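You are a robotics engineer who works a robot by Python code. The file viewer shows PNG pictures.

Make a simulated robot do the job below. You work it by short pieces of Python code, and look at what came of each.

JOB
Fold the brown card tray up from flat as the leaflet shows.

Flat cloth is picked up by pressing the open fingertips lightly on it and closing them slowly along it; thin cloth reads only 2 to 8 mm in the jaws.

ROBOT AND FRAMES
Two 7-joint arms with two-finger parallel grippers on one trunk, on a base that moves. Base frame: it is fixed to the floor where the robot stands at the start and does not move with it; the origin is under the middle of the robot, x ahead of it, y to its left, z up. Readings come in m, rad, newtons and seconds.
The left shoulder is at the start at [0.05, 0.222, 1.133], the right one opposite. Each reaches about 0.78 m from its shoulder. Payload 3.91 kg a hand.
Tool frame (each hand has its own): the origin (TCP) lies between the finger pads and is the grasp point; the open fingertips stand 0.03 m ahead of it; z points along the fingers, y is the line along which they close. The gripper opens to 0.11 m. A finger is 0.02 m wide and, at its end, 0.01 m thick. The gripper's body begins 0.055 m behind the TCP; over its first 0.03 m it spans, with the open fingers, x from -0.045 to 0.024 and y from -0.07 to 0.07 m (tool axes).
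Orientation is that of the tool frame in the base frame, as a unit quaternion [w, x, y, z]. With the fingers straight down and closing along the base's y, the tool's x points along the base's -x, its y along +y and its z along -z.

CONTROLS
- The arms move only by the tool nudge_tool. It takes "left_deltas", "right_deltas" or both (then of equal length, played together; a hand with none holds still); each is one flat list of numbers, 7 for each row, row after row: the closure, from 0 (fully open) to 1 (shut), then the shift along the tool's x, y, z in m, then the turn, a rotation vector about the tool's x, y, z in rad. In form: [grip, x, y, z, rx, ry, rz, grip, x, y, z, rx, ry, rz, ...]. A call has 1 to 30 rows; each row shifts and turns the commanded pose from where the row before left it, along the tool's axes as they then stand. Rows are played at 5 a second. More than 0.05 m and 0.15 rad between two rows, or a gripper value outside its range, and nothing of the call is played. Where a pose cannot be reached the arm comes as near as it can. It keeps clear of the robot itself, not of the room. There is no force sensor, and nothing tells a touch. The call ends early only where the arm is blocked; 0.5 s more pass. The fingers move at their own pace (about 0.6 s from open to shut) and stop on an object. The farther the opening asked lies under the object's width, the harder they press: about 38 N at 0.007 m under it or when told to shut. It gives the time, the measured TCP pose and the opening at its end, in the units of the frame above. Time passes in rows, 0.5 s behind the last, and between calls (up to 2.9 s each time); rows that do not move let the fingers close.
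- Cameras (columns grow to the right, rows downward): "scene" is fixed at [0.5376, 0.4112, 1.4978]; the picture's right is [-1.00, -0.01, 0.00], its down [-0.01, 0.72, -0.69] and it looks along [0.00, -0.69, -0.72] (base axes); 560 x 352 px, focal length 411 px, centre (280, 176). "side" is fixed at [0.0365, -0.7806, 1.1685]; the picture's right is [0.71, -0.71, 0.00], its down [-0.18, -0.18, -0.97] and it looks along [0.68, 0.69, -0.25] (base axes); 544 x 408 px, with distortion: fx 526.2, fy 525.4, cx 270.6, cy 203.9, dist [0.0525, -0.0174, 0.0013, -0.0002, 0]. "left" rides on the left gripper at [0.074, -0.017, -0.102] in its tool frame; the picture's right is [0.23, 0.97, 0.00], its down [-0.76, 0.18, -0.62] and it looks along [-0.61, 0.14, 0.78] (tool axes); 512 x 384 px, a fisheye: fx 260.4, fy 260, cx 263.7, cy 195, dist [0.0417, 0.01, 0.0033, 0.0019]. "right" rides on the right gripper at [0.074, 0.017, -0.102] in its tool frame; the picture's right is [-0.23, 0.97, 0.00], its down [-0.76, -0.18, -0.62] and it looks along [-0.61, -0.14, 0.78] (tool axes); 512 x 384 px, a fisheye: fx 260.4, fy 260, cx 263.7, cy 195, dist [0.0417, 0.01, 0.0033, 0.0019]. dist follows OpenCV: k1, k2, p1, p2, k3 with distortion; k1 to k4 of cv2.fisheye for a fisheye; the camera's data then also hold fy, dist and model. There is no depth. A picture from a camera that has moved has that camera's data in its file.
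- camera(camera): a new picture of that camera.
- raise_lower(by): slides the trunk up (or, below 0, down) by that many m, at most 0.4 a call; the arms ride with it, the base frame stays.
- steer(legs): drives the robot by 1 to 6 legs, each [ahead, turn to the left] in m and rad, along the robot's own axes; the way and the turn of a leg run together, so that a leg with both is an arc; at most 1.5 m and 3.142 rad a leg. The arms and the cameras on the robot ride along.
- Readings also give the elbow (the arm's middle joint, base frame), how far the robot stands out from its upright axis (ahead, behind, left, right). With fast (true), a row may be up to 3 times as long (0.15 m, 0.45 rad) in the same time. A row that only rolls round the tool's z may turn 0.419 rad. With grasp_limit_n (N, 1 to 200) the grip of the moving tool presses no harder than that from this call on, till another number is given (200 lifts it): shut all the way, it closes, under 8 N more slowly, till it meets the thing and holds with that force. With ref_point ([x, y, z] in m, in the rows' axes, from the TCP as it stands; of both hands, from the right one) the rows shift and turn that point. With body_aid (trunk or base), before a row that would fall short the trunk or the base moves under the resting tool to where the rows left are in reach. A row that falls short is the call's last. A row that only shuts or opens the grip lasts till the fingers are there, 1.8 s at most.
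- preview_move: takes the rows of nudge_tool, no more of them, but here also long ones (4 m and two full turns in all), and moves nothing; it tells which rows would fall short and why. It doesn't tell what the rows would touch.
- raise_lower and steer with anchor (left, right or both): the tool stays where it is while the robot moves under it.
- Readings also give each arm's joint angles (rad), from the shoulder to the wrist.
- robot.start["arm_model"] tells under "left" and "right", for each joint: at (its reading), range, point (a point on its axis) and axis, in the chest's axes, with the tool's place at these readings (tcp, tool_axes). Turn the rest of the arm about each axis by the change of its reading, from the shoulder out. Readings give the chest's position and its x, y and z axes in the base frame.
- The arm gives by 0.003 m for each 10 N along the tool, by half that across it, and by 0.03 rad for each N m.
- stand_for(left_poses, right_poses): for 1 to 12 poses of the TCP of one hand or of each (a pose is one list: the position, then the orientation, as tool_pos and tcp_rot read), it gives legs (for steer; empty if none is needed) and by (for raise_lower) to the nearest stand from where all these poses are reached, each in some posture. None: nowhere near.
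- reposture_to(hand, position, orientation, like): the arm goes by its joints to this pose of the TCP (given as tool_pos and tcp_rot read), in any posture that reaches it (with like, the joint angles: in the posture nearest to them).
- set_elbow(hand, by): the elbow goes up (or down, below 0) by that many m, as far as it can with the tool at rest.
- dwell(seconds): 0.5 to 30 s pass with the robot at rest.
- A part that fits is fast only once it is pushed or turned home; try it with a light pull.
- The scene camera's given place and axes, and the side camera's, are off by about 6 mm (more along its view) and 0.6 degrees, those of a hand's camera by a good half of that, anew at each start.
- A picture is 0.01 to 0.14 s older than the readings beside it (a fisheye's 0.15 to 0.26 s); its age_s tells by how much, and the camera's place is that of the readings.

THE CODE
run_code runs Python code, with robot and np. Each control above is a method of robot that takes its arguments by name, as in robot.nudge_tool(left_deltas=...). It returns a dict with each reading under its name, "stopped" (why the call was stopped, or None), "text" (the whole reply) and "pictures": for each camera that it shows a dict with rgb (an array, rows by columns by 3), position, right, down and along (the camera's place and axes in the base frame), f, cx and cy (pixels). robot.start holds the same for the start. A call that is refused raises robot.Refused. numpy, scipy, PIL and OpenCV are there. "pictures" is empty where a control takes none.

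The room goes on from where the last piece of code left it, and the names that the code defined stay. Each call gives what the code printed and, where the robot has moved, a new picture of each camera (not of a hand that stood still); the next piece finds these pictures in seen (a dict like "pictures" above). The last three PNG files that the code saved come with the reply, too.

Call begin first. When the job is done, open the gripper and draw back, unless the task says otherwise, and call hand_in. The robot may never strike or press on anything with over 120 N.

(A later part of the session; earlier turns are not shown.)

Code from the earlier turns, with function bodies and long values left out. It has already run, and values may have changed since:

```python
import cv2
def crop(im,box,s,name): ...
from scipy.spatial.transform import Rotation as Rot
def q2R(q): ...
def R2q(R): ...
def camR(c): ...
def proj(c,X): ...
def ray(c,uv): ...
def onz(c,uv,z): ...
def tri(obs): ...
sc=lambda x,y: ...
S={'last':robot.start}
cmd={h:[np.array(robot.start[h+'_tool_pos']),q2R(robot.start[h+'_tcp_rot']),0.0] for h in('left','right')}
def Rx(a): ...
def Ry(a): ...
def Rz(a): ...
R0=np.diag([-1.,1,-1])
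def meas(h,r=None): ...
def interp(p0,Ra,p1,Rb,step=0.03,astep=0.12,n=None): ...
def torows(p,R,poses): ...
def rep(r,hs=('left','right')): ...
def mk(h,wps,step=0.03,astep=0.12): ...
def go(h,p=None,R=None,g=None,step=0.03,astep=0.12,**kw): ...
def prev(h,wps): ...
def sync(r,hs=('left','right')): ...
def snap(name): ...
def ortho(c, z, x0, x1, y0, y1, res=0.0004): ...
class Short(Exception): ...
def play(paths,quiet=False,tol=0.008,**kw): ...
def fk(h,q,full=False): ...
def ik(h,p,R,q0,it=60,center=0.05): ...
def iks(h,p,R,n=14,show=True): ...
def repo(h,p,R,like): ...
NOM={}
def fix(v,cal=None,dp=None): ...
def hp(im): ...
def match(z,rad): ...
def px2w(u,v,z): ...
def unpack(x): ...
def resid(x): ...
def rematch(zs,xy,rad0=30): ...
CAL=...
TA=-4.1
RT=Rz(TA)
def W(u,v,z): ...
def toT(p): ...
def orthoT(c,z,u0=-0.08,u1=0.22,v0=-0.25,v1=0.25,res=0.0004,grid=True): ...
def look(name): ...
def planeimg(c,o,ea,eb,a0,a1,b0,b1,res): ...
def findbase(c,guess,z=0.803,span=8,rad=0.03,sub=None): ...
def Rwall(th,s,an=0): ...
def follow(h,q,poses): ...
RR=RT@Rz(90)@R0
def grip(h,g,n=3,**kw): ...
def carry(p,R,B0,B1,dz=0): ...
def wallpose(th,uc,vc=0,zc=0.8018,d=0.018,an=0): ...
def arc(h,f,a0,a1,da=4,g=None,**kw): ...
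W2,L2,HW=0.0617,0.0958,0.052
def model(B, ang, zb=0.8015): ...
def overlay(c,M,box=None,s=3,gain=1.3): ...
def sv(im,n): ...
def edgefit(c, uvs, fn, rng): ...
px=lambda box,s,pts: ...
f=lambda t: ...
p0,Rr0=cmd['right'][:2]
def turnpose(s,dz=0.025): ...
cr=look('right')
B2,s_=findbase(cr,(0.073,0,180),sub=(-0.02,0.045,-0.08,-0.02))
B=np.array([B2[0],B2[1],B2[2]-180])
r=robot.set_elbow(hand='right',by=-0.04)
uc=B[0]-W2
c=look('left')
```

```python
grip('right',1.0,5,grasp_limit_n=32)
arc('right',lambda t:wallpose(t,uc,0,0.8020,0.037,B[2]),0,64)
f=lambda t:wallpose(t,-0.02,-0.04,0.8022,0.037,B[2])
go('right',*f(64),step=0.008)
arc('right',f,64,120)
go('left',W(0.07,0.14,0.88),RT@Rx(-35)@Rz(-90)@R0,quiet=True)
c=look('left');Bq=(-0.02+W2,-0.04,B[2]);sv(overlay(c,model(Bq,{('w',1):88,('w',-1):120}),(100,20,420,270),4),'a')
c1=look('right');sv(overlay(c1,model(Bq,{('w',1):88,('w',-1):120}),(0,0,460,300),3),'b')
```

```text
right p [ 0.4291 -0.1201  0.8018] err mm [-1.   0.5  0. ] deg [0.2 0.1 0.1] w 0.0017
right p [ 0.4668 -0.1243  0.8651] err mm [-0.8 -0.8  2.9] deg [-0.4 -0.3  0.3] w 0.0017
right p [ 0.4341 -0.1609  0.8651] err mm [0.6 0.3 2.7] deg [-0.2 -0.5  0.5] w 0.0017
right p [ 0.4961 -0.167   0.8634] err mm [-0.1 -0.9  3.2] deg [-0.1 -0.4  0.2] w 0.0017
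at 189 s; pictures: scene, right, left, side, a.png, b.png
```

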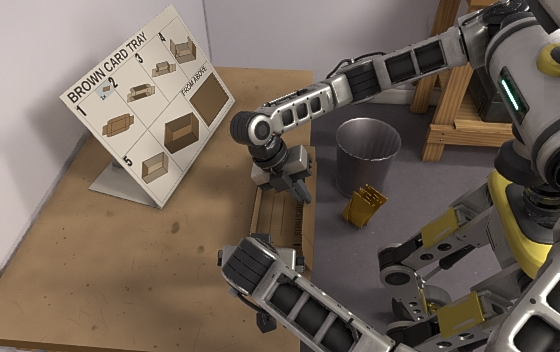

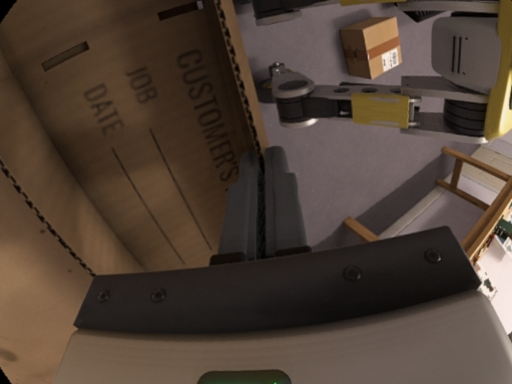

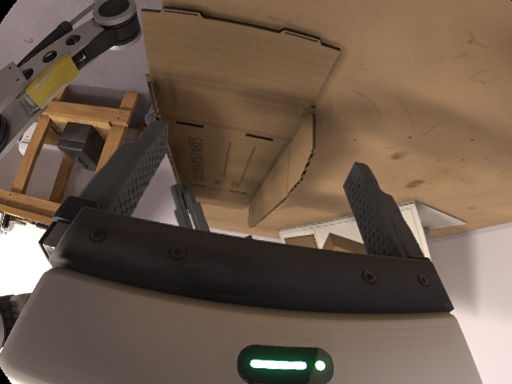

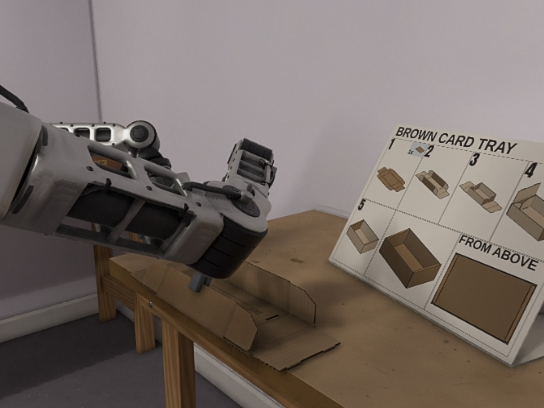

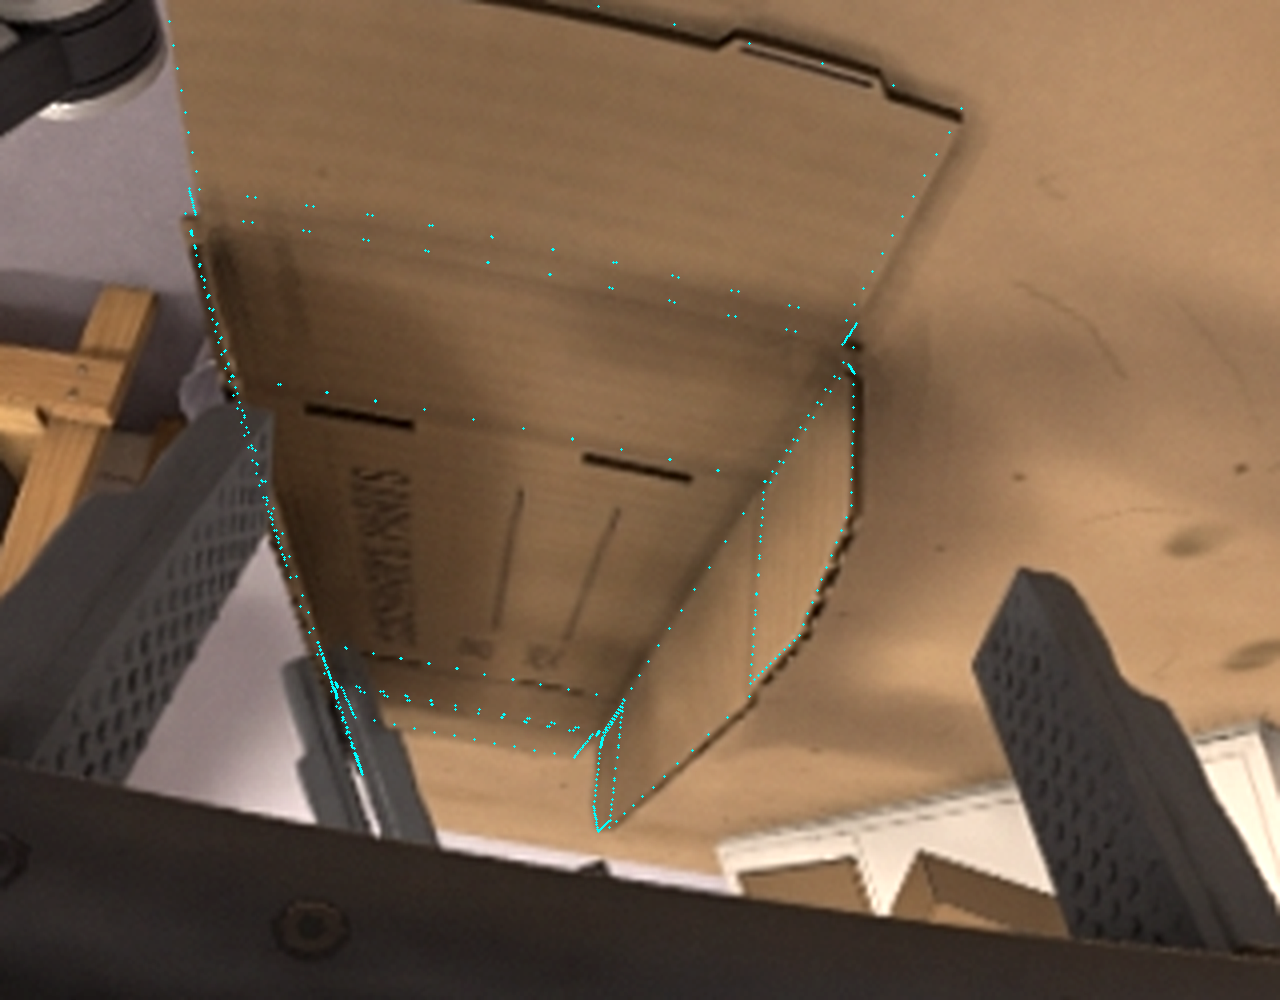

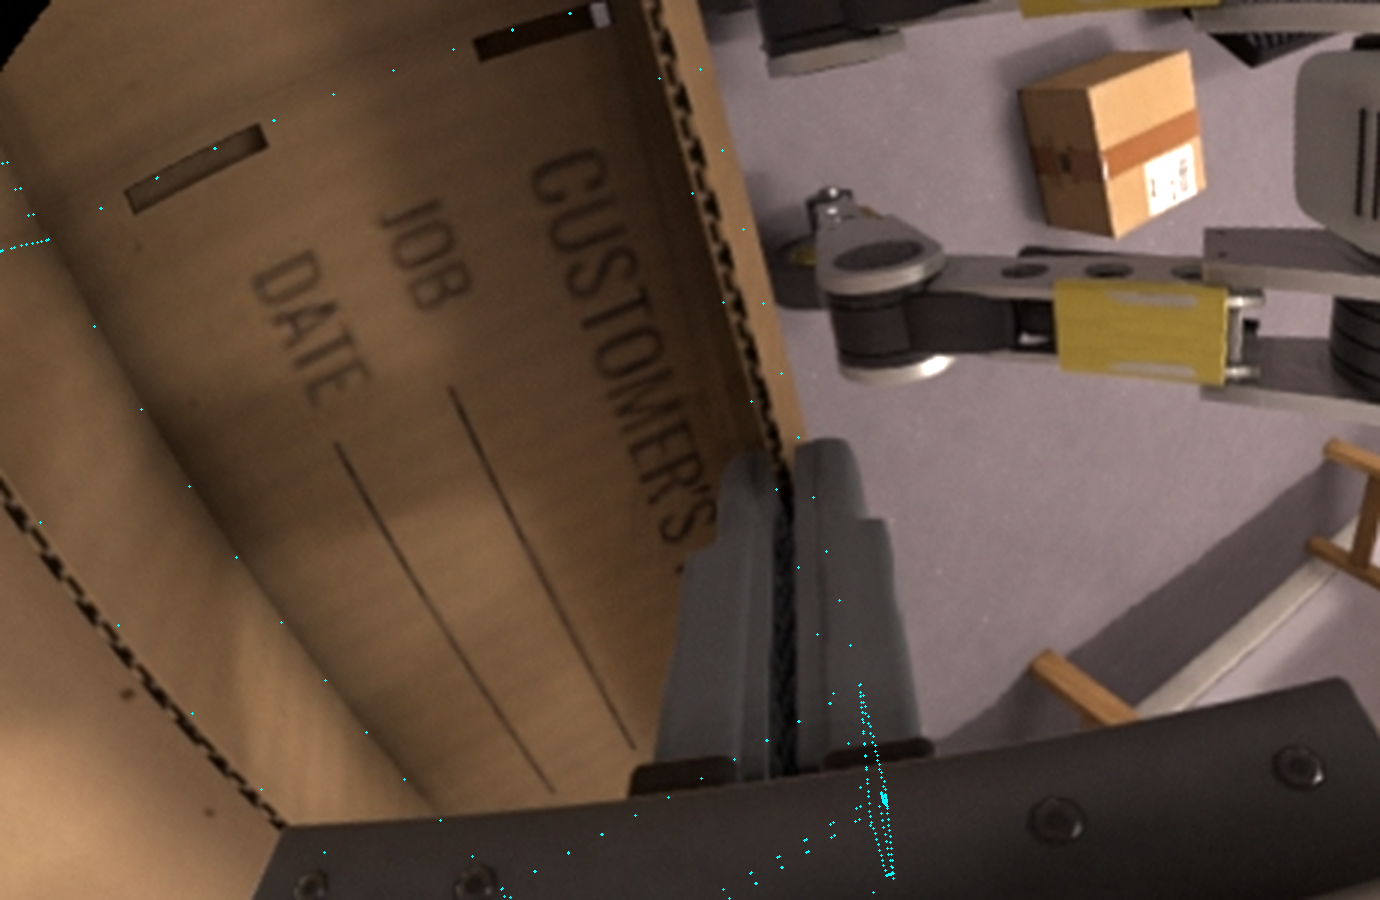

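```python
f=lambda t:wallpose(t,-0.02,-0.04,0.8045,0.037,B[2])
go('right',*f(120))
arc('right',f,120,130,da=2.5)
S['last']=robot.dwell(seconds=2.0);rep(S['last'],['right'])
sv(overlay(look('right'),None,(0,0,460,300),2),'b')
arc('right',f,130,89)
go('left',W(0.07,0.20,0.90),RT@Rx(-25)@Rz(-90)@R0,quiet=True)
go('right',*wallpose(89,0.012,0,0.8045,0.037,0),step=0.008)
grip('right',0.5,4)
cr=look('right');c=look('left')
B2,s_=findbase(cr,(0.074,0,180),sub=(-0.045,0.045,0.02,0.08));print(B2,s_);B=B2-[0,0,180]
sv(overlay(c,model(B,{('w',-1):90,('w',1):90}),(100,20,420,270),4),'a')
sv(overlay(cr,model(B,{('w',-1):90,('w',1):90}),(0,0,460,300),3),'c')
```

```text
right p [ 0.497  -0.1668  0.8644] err mm [ 0.8 -0.7  1.9] deg [-0.2 -0.1  0.1] w 0.0017
right p [ 0.5067 -0.1658  0.8579] err mm [1.  1.  2.1] deg [ 0.  -0.2  0.1] w 0.0017
right p [ 0.5066 -0.1659  0.8581] err mm [0.9 0.9 2.3] deg [-0.2 -0.5  0.2] w 0.0017
right p [ 0.4632 -0.1629  0.8736] err mm [1.6 0.5 2.1] deg [ 0.2 -0.3  0. ] w 0.0017
right p [ 0.4965 -0.126   0.8747] err mm [ 0.1 -0.2  3.2] deg [0.2 0.  0.1] w 0.0017
right p [ 0.4966 -0.126   0.8748] err mm [ 0.2 -0.2  3.3] deg [0.2 0.  0.1] w 0.0551
[  0.0745   0.0005 180.    ] 0.93
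at 201 s; pictures: scene, right, left, side, b.png, a.png, c.png
```

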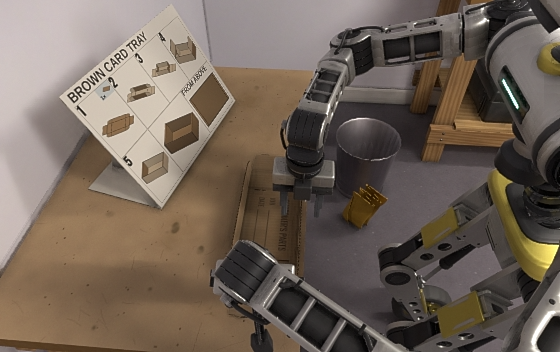

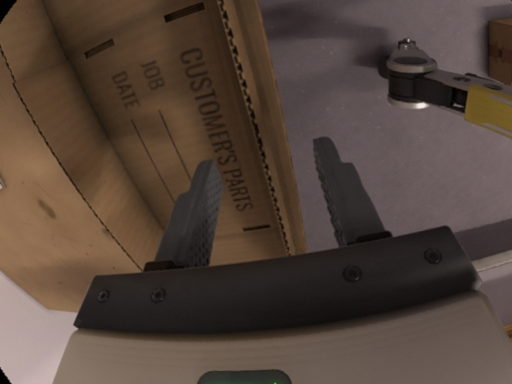

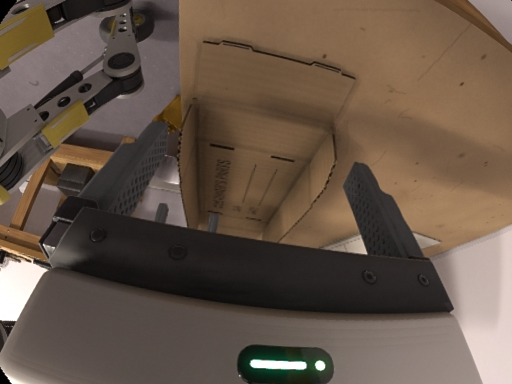

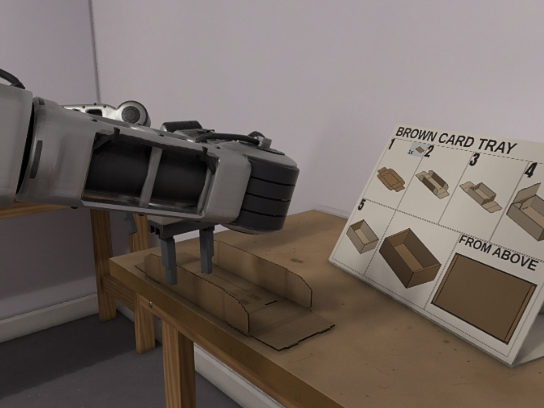

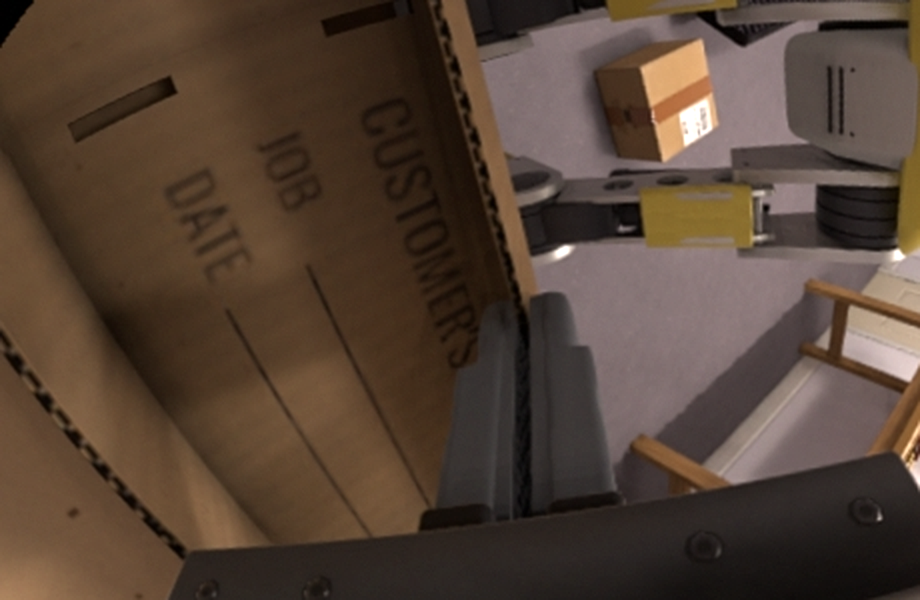

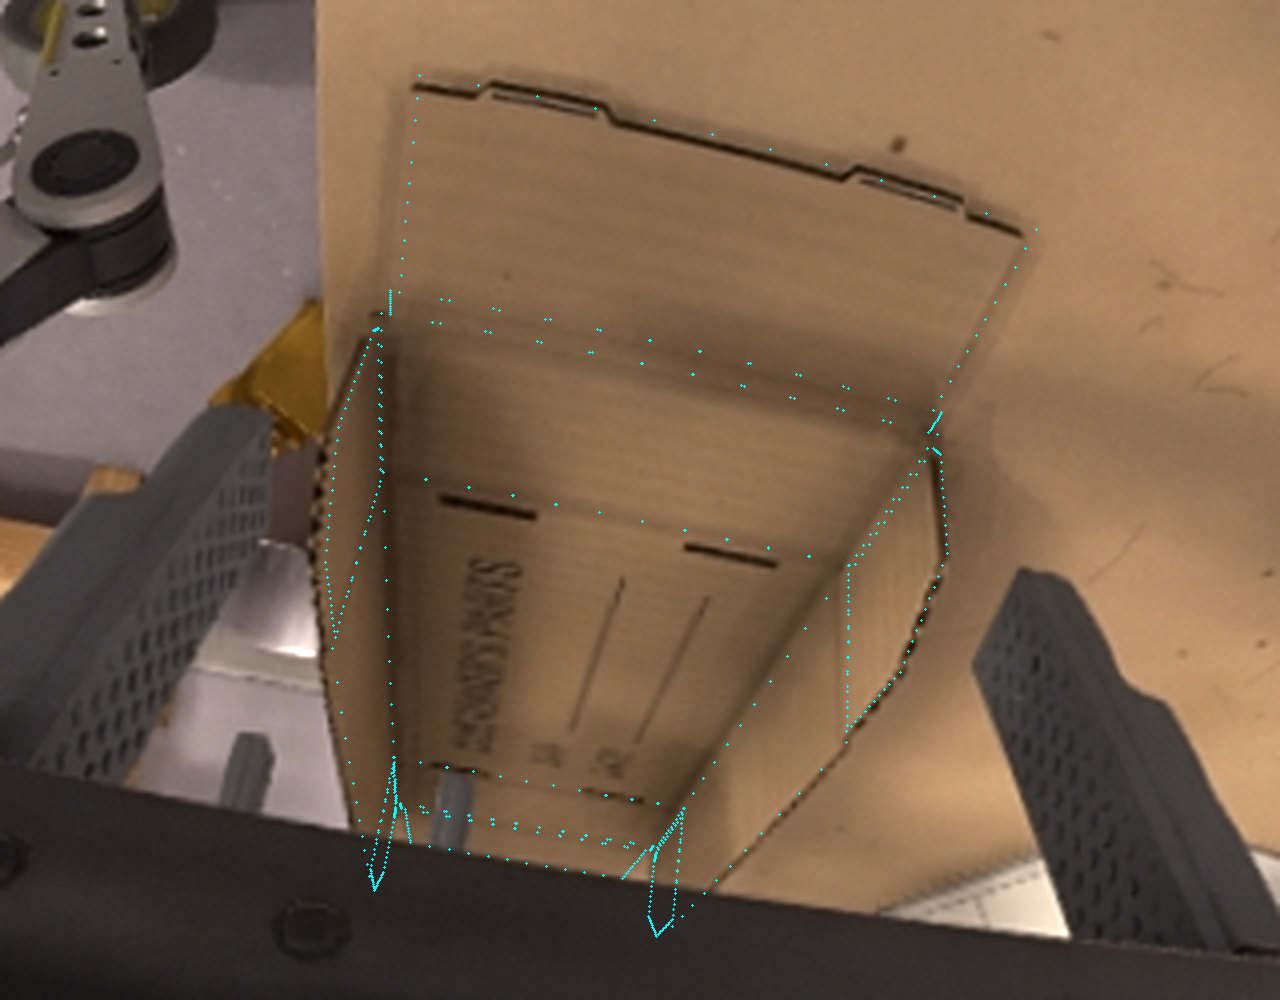

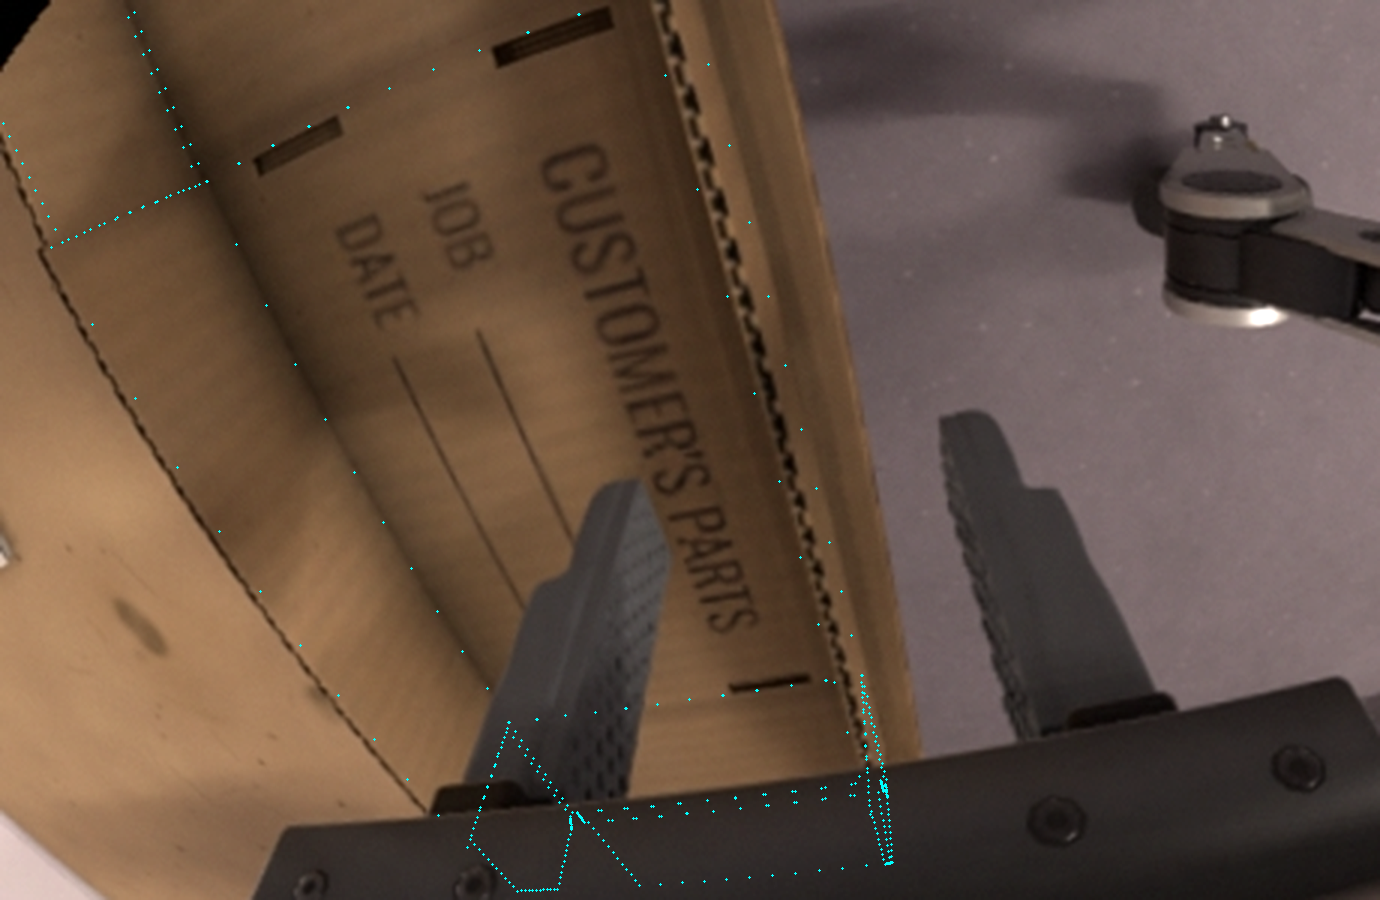

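```python
go('right',W(0.012,-0.02,0.95),RR,0.0,step=0.015)
def reset(h): return repo(h,cmd[h][0],cmd[h][1],S['last'][h+'_joint angles'])
reset('right')
cr=look('right');tp,tR=cr['tp'],cr['tR']
cc=dict(cr);cc['position']=NOM['right'][0]+CAL['right'][:3];cc['right'],cc['down'],cc['along']=Rot.from_rotvec(CAL['right'][3:]).as_matrix()@NOM['right'][1]
im=planeimg(cc,np.array([0.01,0,0]),np.array([0,0,-1.]),np.array([0,1.,0]),-0.04,0.06,-0.09,0.09,0.00015)
im=np.clip(im*1.8,0,255).astype(np.uint8)
for z in np.arange(-0.06,0.041,0.01):
    for y in np.arange(-0.09,0.091,0.01): cv2.drawMarker(im,(int((0.09-y)/0.00015),int((0.06+z)/0.00015)),(0,255,255) if abs(z)+abs(y)>1e-6 else (255,0,0),cv2.MARKER_CROSS,7,1)
sv(im,'a')
sv(overlay(look('side'),None,(120,60,300,260),5),'b')
```

```text
right p [ 0.4962 -0.1469  0.9517] err mm [ 0.1 -1.1  1.7] deg [ 0.2 -0.2  0.3] w 0.1099
right p [ 0.4971 -0.1446  0.9497] err mm [ 1.   1.2 -0.3] deg [ 0.2 -0.2  0.3] w 0.1099
[1.408, 0.213, -1.356, 1.58, 1.412, -1.747, -0.239]
at 204 s; pictures: scene, right, side, a.png, b.png
```

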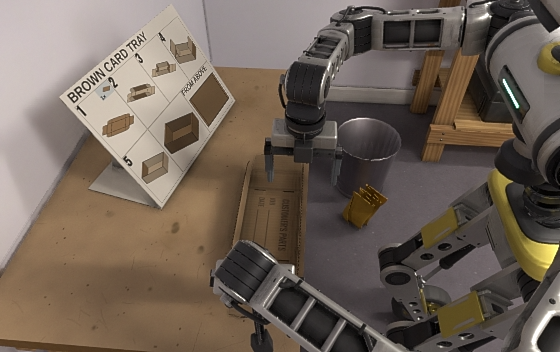

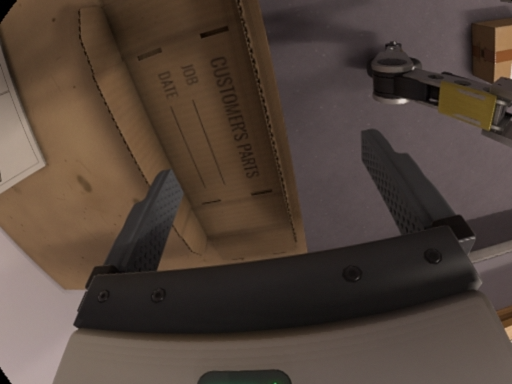

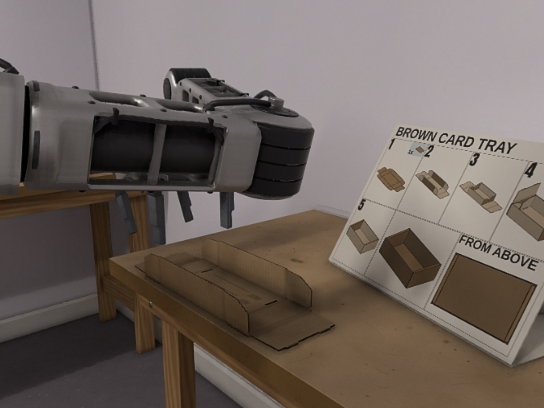

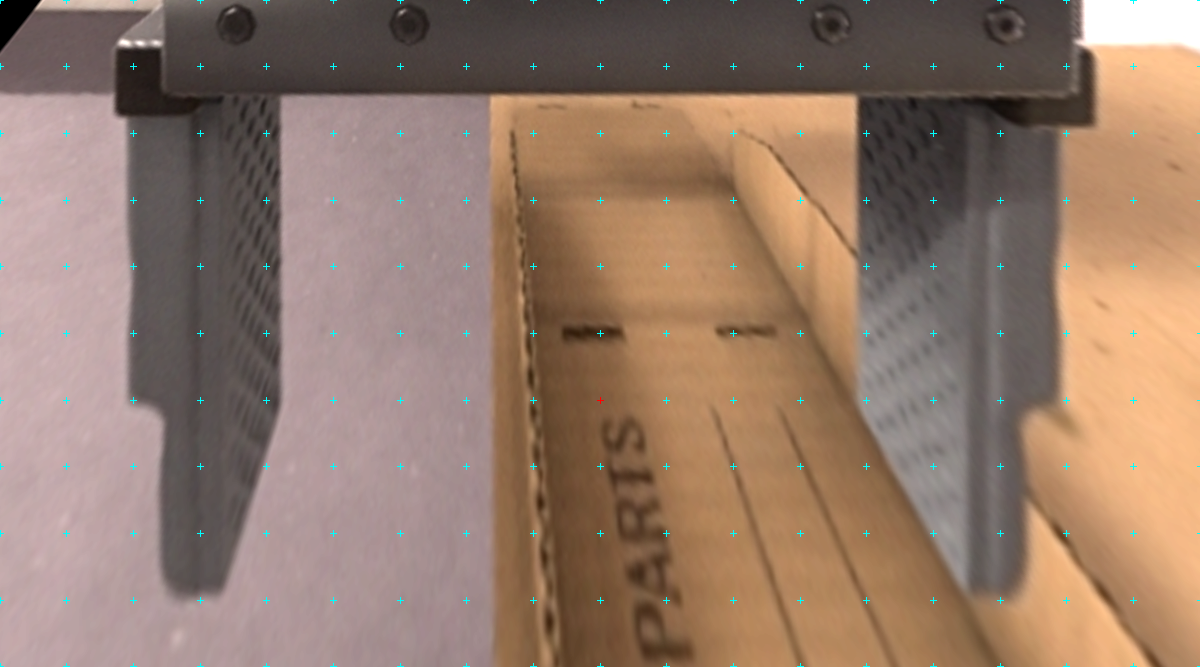

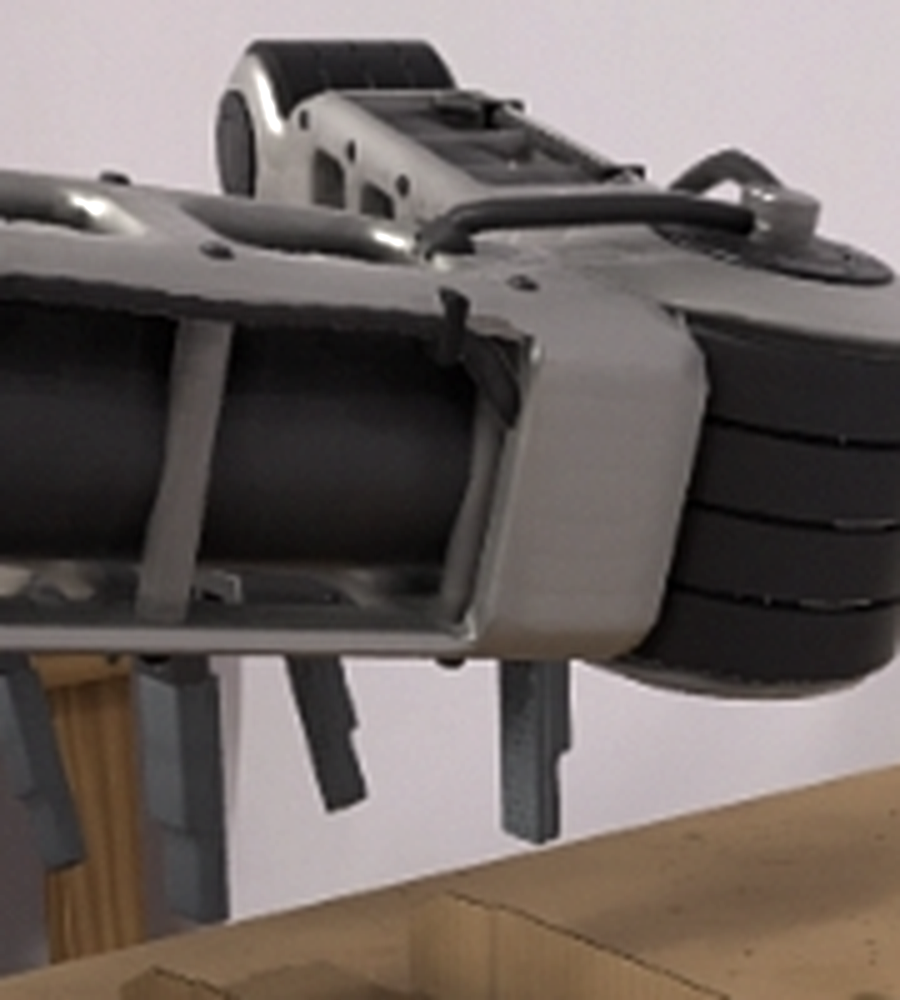

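```python
def Bw(a,b,z,Bp=None):
    Bp=B if Bp is None else Bp
    return W(Bp[0],Bp[1],z)+Rz(TA+Bp[2])@np.array([a,b,0])
def Rhand(h,lean,Bp=None,roll=0):
    # fingers down, closing across the tray, camera outward, wrist leaning outward by lean
    Bp=B if Bp is None else Bp
    s=1 if h=='left' else -1
    return Rz(TA+Bp[2])@Ry(roll)@Rx(-s*lean)@Rz(-s*90)@R0
def tip(p,R): return np.array(p)-0.03*R[:,2],R
def holdpose(h,sa,b,z=0.824,lean=20,wa=89):
    R=Rhand(h,lean,roll=sa*(90-wa));return tip(Bw(sa*(W2+(z-0.8015)/np.tan(np.radians(wa))),b,z),R)
def earpose(h,sa,sb,phi,r=0.040,z=0.824,lean=10,extra=0):
    f=np.radians(phi);s=np.array([-sa*np.sin(f),sb*np.cos(f)]);n=np.array([-sa*np.cos(f),-sb*np.sin(f)])
    c=np.array([sa*W2,sb*L2])+r*s-(0.01*(abs(np.cos(f))+abs(np.sin(f)))+0.0015+extra)*n
    return tip(Bw(c[0],c[1],z),Rhand(h,lean))
up=lambda pr,dz:(pr[0]+[0,0,dz],pr[1])
play({'right':mk('right',[(*up(earpose('right',-1,-1,0,extra=0.008),0.07),1.0)])})
hp_=holdpose('left',-1,0.04,wa=88)
play({'left':mk('left',[(*up(hp_,0.07),0.65)])})
go('left',*hp_,step=0.015)
grip('left',1.0,5,grasp_limit_n=30)
go('right',*earpose('right',-1,-1,0,extra=0.008),step=0.015)
print(prev('right',[earpose('right',-1,-1,t) for t in range(0,141,20)]))
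cr=look('right');sv(overlay(cr,model(B,{('w',-1):88,('w',1):89}),(0,0,460,300),3),'a')
```

```text
right p [ 0.4679 -0.2642  0.9248] err mm [-1.   0.5  1.3] deg [-0.  -0.2 -0.1] w 0.0458
left p [ 0.5001 -0.0742  0.9228] err mm [-0.1  1.   0.6] deg [ 0.1 -0.3  0.1] w 0.0388
left p [ 0.5002 -0.0741  0.8525] err mm [-0.   1.1  0.3] deg [ 0.1 -0.1 -0.1] w 0.0388
left p [ 0.5001 -0.0742  0.8524] err mm [-0.1  1.   0.2] deg [ 0.1 -0.1  0. ] w 0.0021
right p [ 0.469  -0.265   0.8524] err mm [ 0.1 -0.3 -1.1] deg [ 0.1 -0.1  0. ] w 0.0001
every row is in reach
at 213 s; pictures: scene, right, left, side, a.png
```

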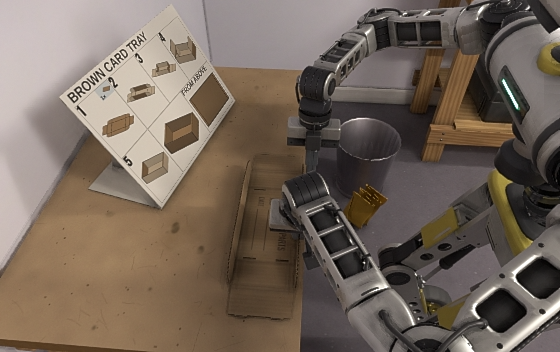

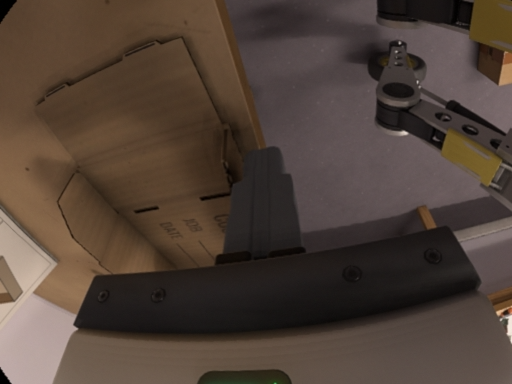

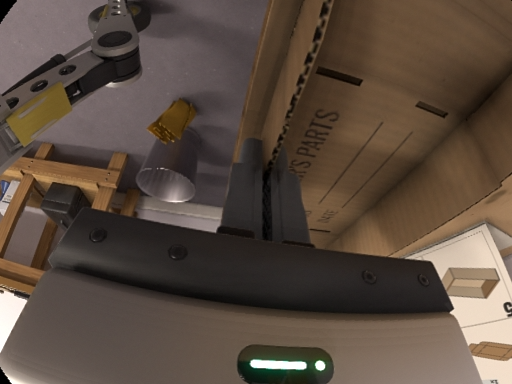

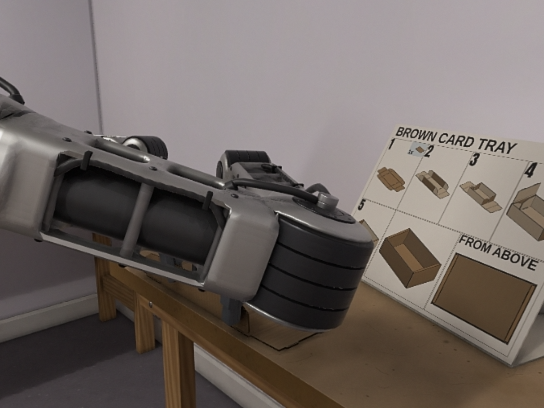

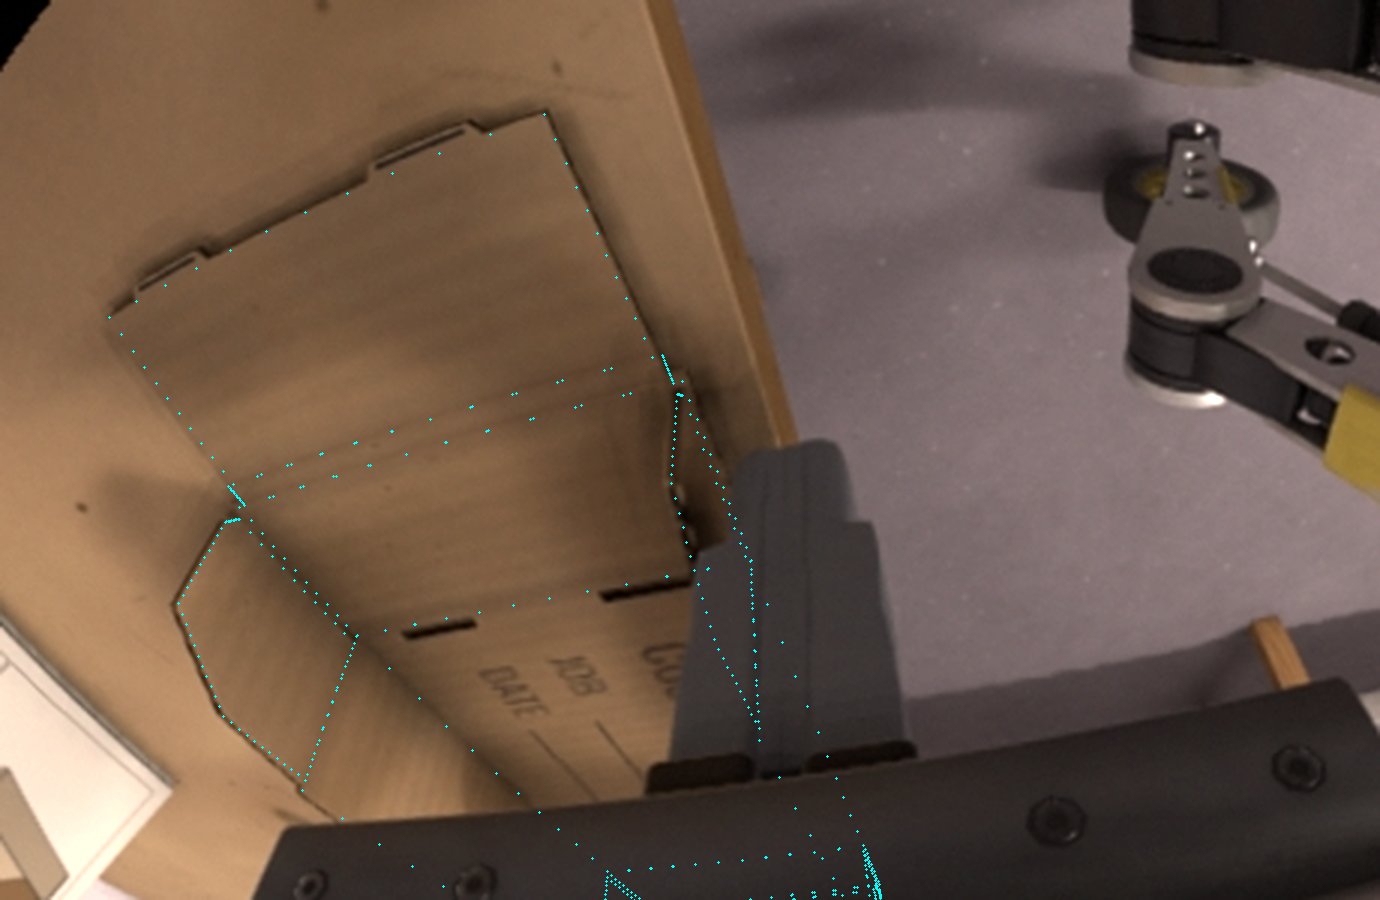

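```python
f=lambda t:earpose('right',-1,-1,t)
go('right',*f(0),step=0.004,quiet=True)
arc('right',f,0,128,da=6)
cr=look('right');robot.dwell(seconds=1.0)
sv(overlay(cr,model(B,{('w',-1):88,('w',1):89,('e',-1,-1):128}),(0,0,460,300),2.5),'a')
arc('right',f,128,65,da=8)
go('right',*up(f(65),0.05),step=0.015,quiet=True)
go('right',*tip(Bw(0,-0.09,0.88),Rhand('right',5)),0.0,quiet=True)
cr=look('right');sv(overlay(cr,model(B,{('w',-1):88,('w',1):89,('e',-1,-1):90}),(40,0,460,270),3),'b')
```

```text
right p [ 0.5329 -0.2163  0.8535] err mm [-0.1  0.5 -0. ] deg [-0.  -0.2  0. ] w 0.0001
right p [ 0.5202 -0.2576  0.8536] err mm [1.3 0.9 0.1] deg [ 0.1 -0.4  0. ] w 0.0001
at 224 s; pictures: scene, right, side, a.png, b.png
```

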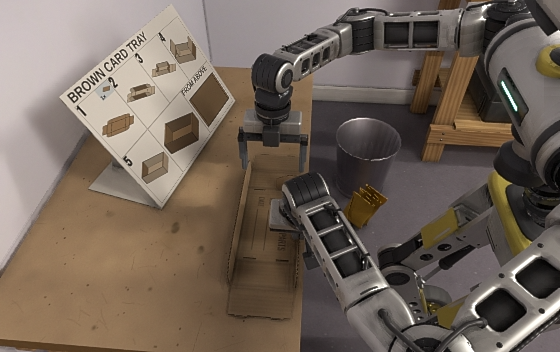

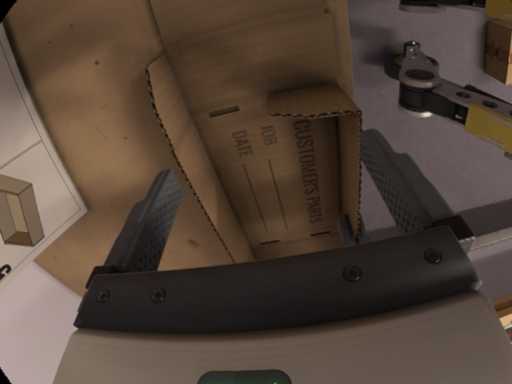

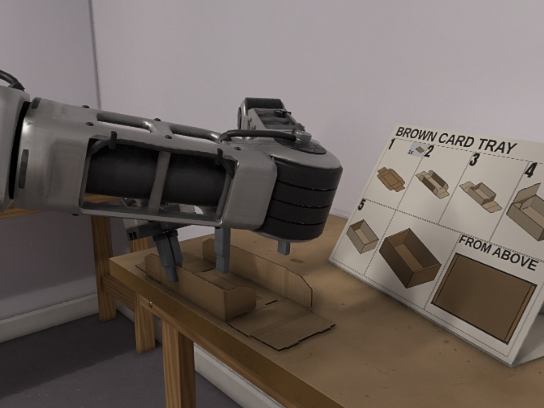

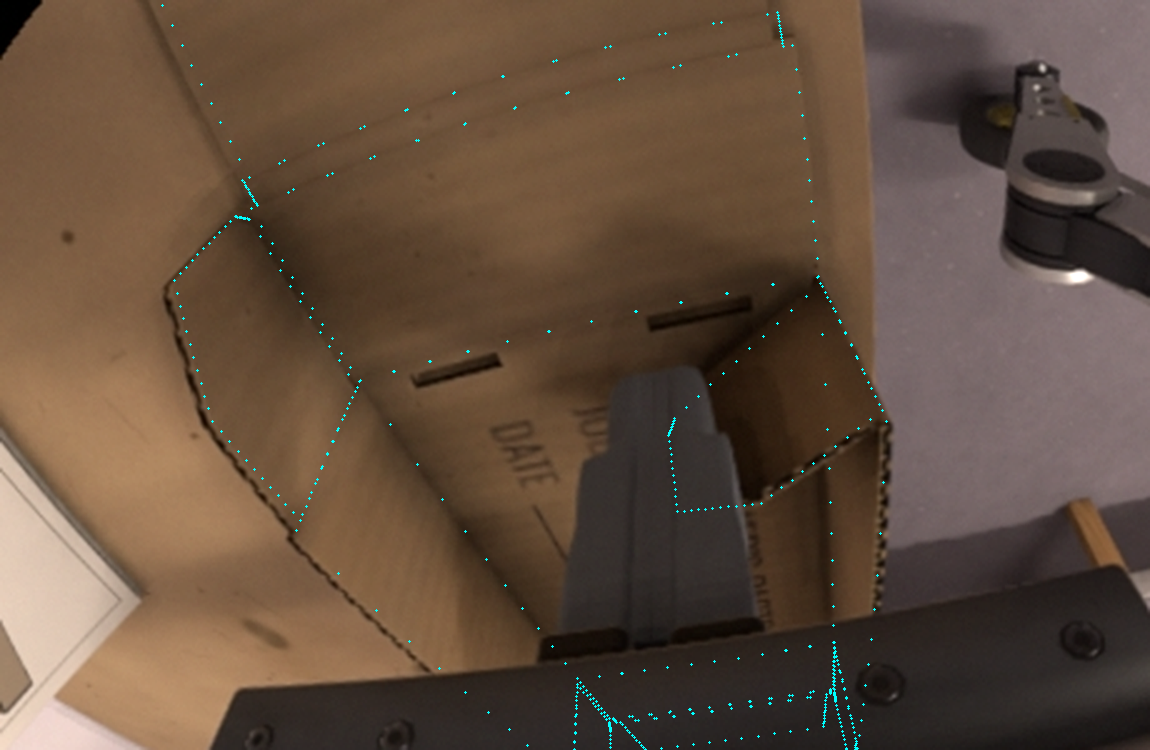

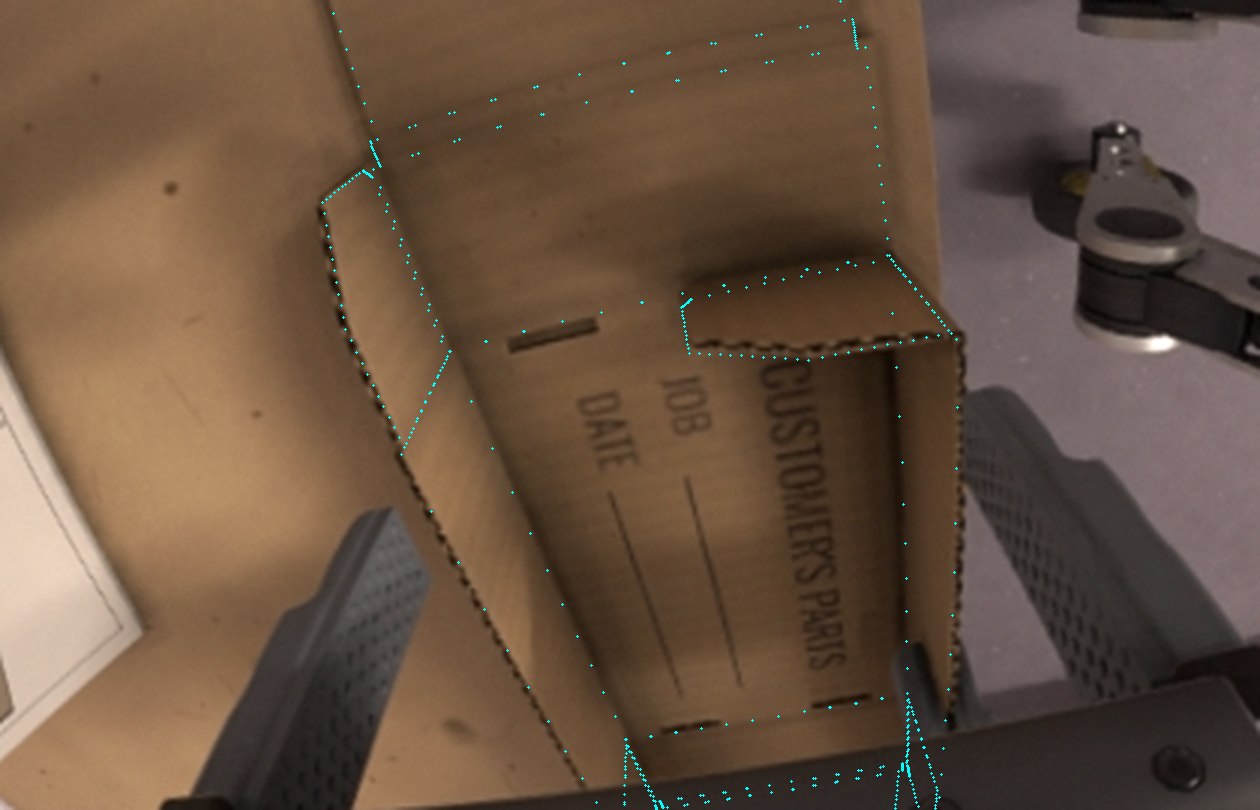

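```python
def other(h): return 'left' if h=='right' else 'right'
def release(h,g=0.65,dz=0.065):
    grip(h,g,3,quiet=True);go(h,cmd[h][0]+[0,0,dz],step=0.02,quiet=True)
def takehold(h,sa,b,wa):
    hp_=holdpose(h,sa,b,wa=wa)
    play({h:mk(h,[(*up(hp_,0.065),0.65)])},quiet=True);go(h,*hp_,step=0.015,quiet=True);grip(h,1.0,5,grasp_limit_n=30)
def foldear(h,sa,sb,top=130):
    f=lambda t:earpose(h,sa,sb,t);s0=earpose(h,sa,sb,0,extra=0.009)
    play({h:mk(h,[(*up(s0,0.06),1.0)])},quiet=True);grip(h,1.0,3,quiet=True)
    t=prev(h,[s0]+[f(t) for t in range(0,141,20)])
    if t!='every row is in reach': print(t);raise Short()
    go(h,*s0,step=0.015);go(h,*f(0),step=0.004,quiet=True)
    arc(h,f,0,top,da=6);S['last']=robot.dwell(seconds=1.5);c1=fix(snap(h))
    arc(h,f,top,68,da=8,quiet=True);go(h,*up(f(68),0.05),step=0.015,quiet=True)
    go(h,*tip(Bw(0,sb*0.09,0.88),Rhand(h,5)),0.0,quiet=True)
    return c1,look(h)
release('left');takehold('left',1,0.04,89)
c1,cr=foldear('right',1,-1)
A={('w',-1):88,('w',1):89,('e',-1,-1):88,('e',1,-1):90}
sv(overlay(cr,model(B,A),(40,0,460,270),3),'b')
```

```text
left p [ 0.6255 -0.0842  0.852 ] err mm [-0.5 -0.  -0.2] deg [-0.2  0.1 -0.3] w 0.0019
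right p [ 0.6332 -0.275   0.8534] err mm [ 1.3  1.4 -0.1] deg [0.2 0.2 0. ] w 0.0003
right p [ 0.5751 -0.2185  0.854 ] err mm [ 0.4 -0.2  0.5] deg [0.2 0.1 0. ] w 0.0003
at 247 s; pictures: scene, left, side, b.png
```

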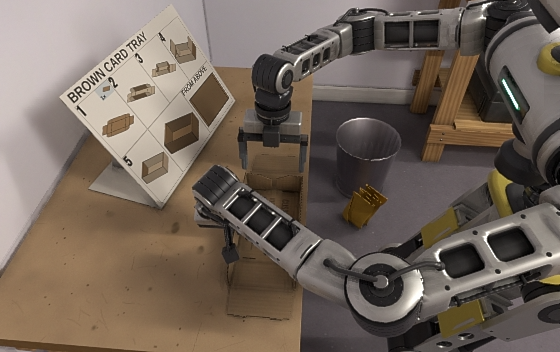

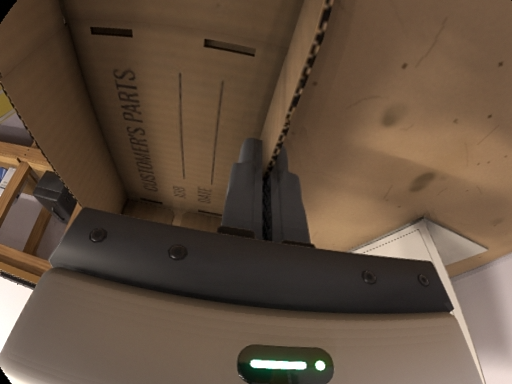

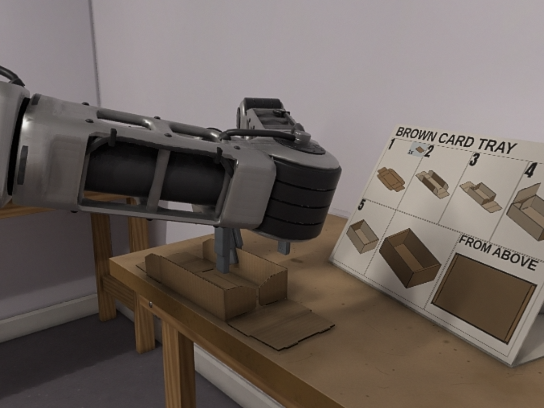

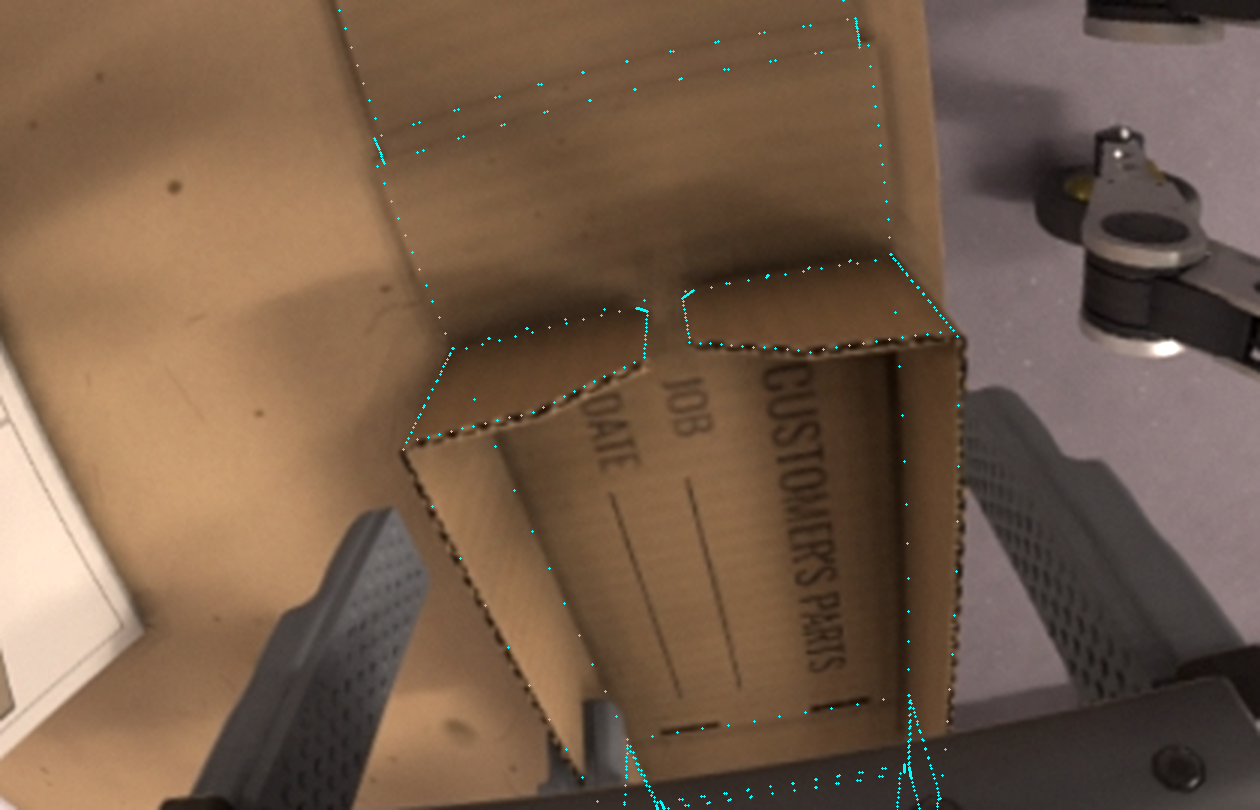

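```python
release('left');go('left',*tip(Bw(0.06,0.14,0.89),Rhand('left',10)),quiet=True)
takehold('right',1,-0.04,89)
c1,c=foldear('left',1,1)
A[('e',1,1)]=90
sv(overlay(c,model(B,A),(40,0,460,270),3),'a')
```

```text
right p [ 0.6184 -0.1829  0.8527] err mm [-0.4  1.5  0.5] deg [0.  0.1 0. ] w 0.0021
left p [0.6524 0.0051 0.8558] err mm [0.4 0.2 2.3] deg [-0.1  0.1  0. ] w 0.0
left p [ 0.5873 -0.0434  0.8549] err mm [0.1 0.9 1.4] deg [-0.1  0.1  0. ] w 0.0
at 271 s; pictures: scene, right, left, side, a.png
```

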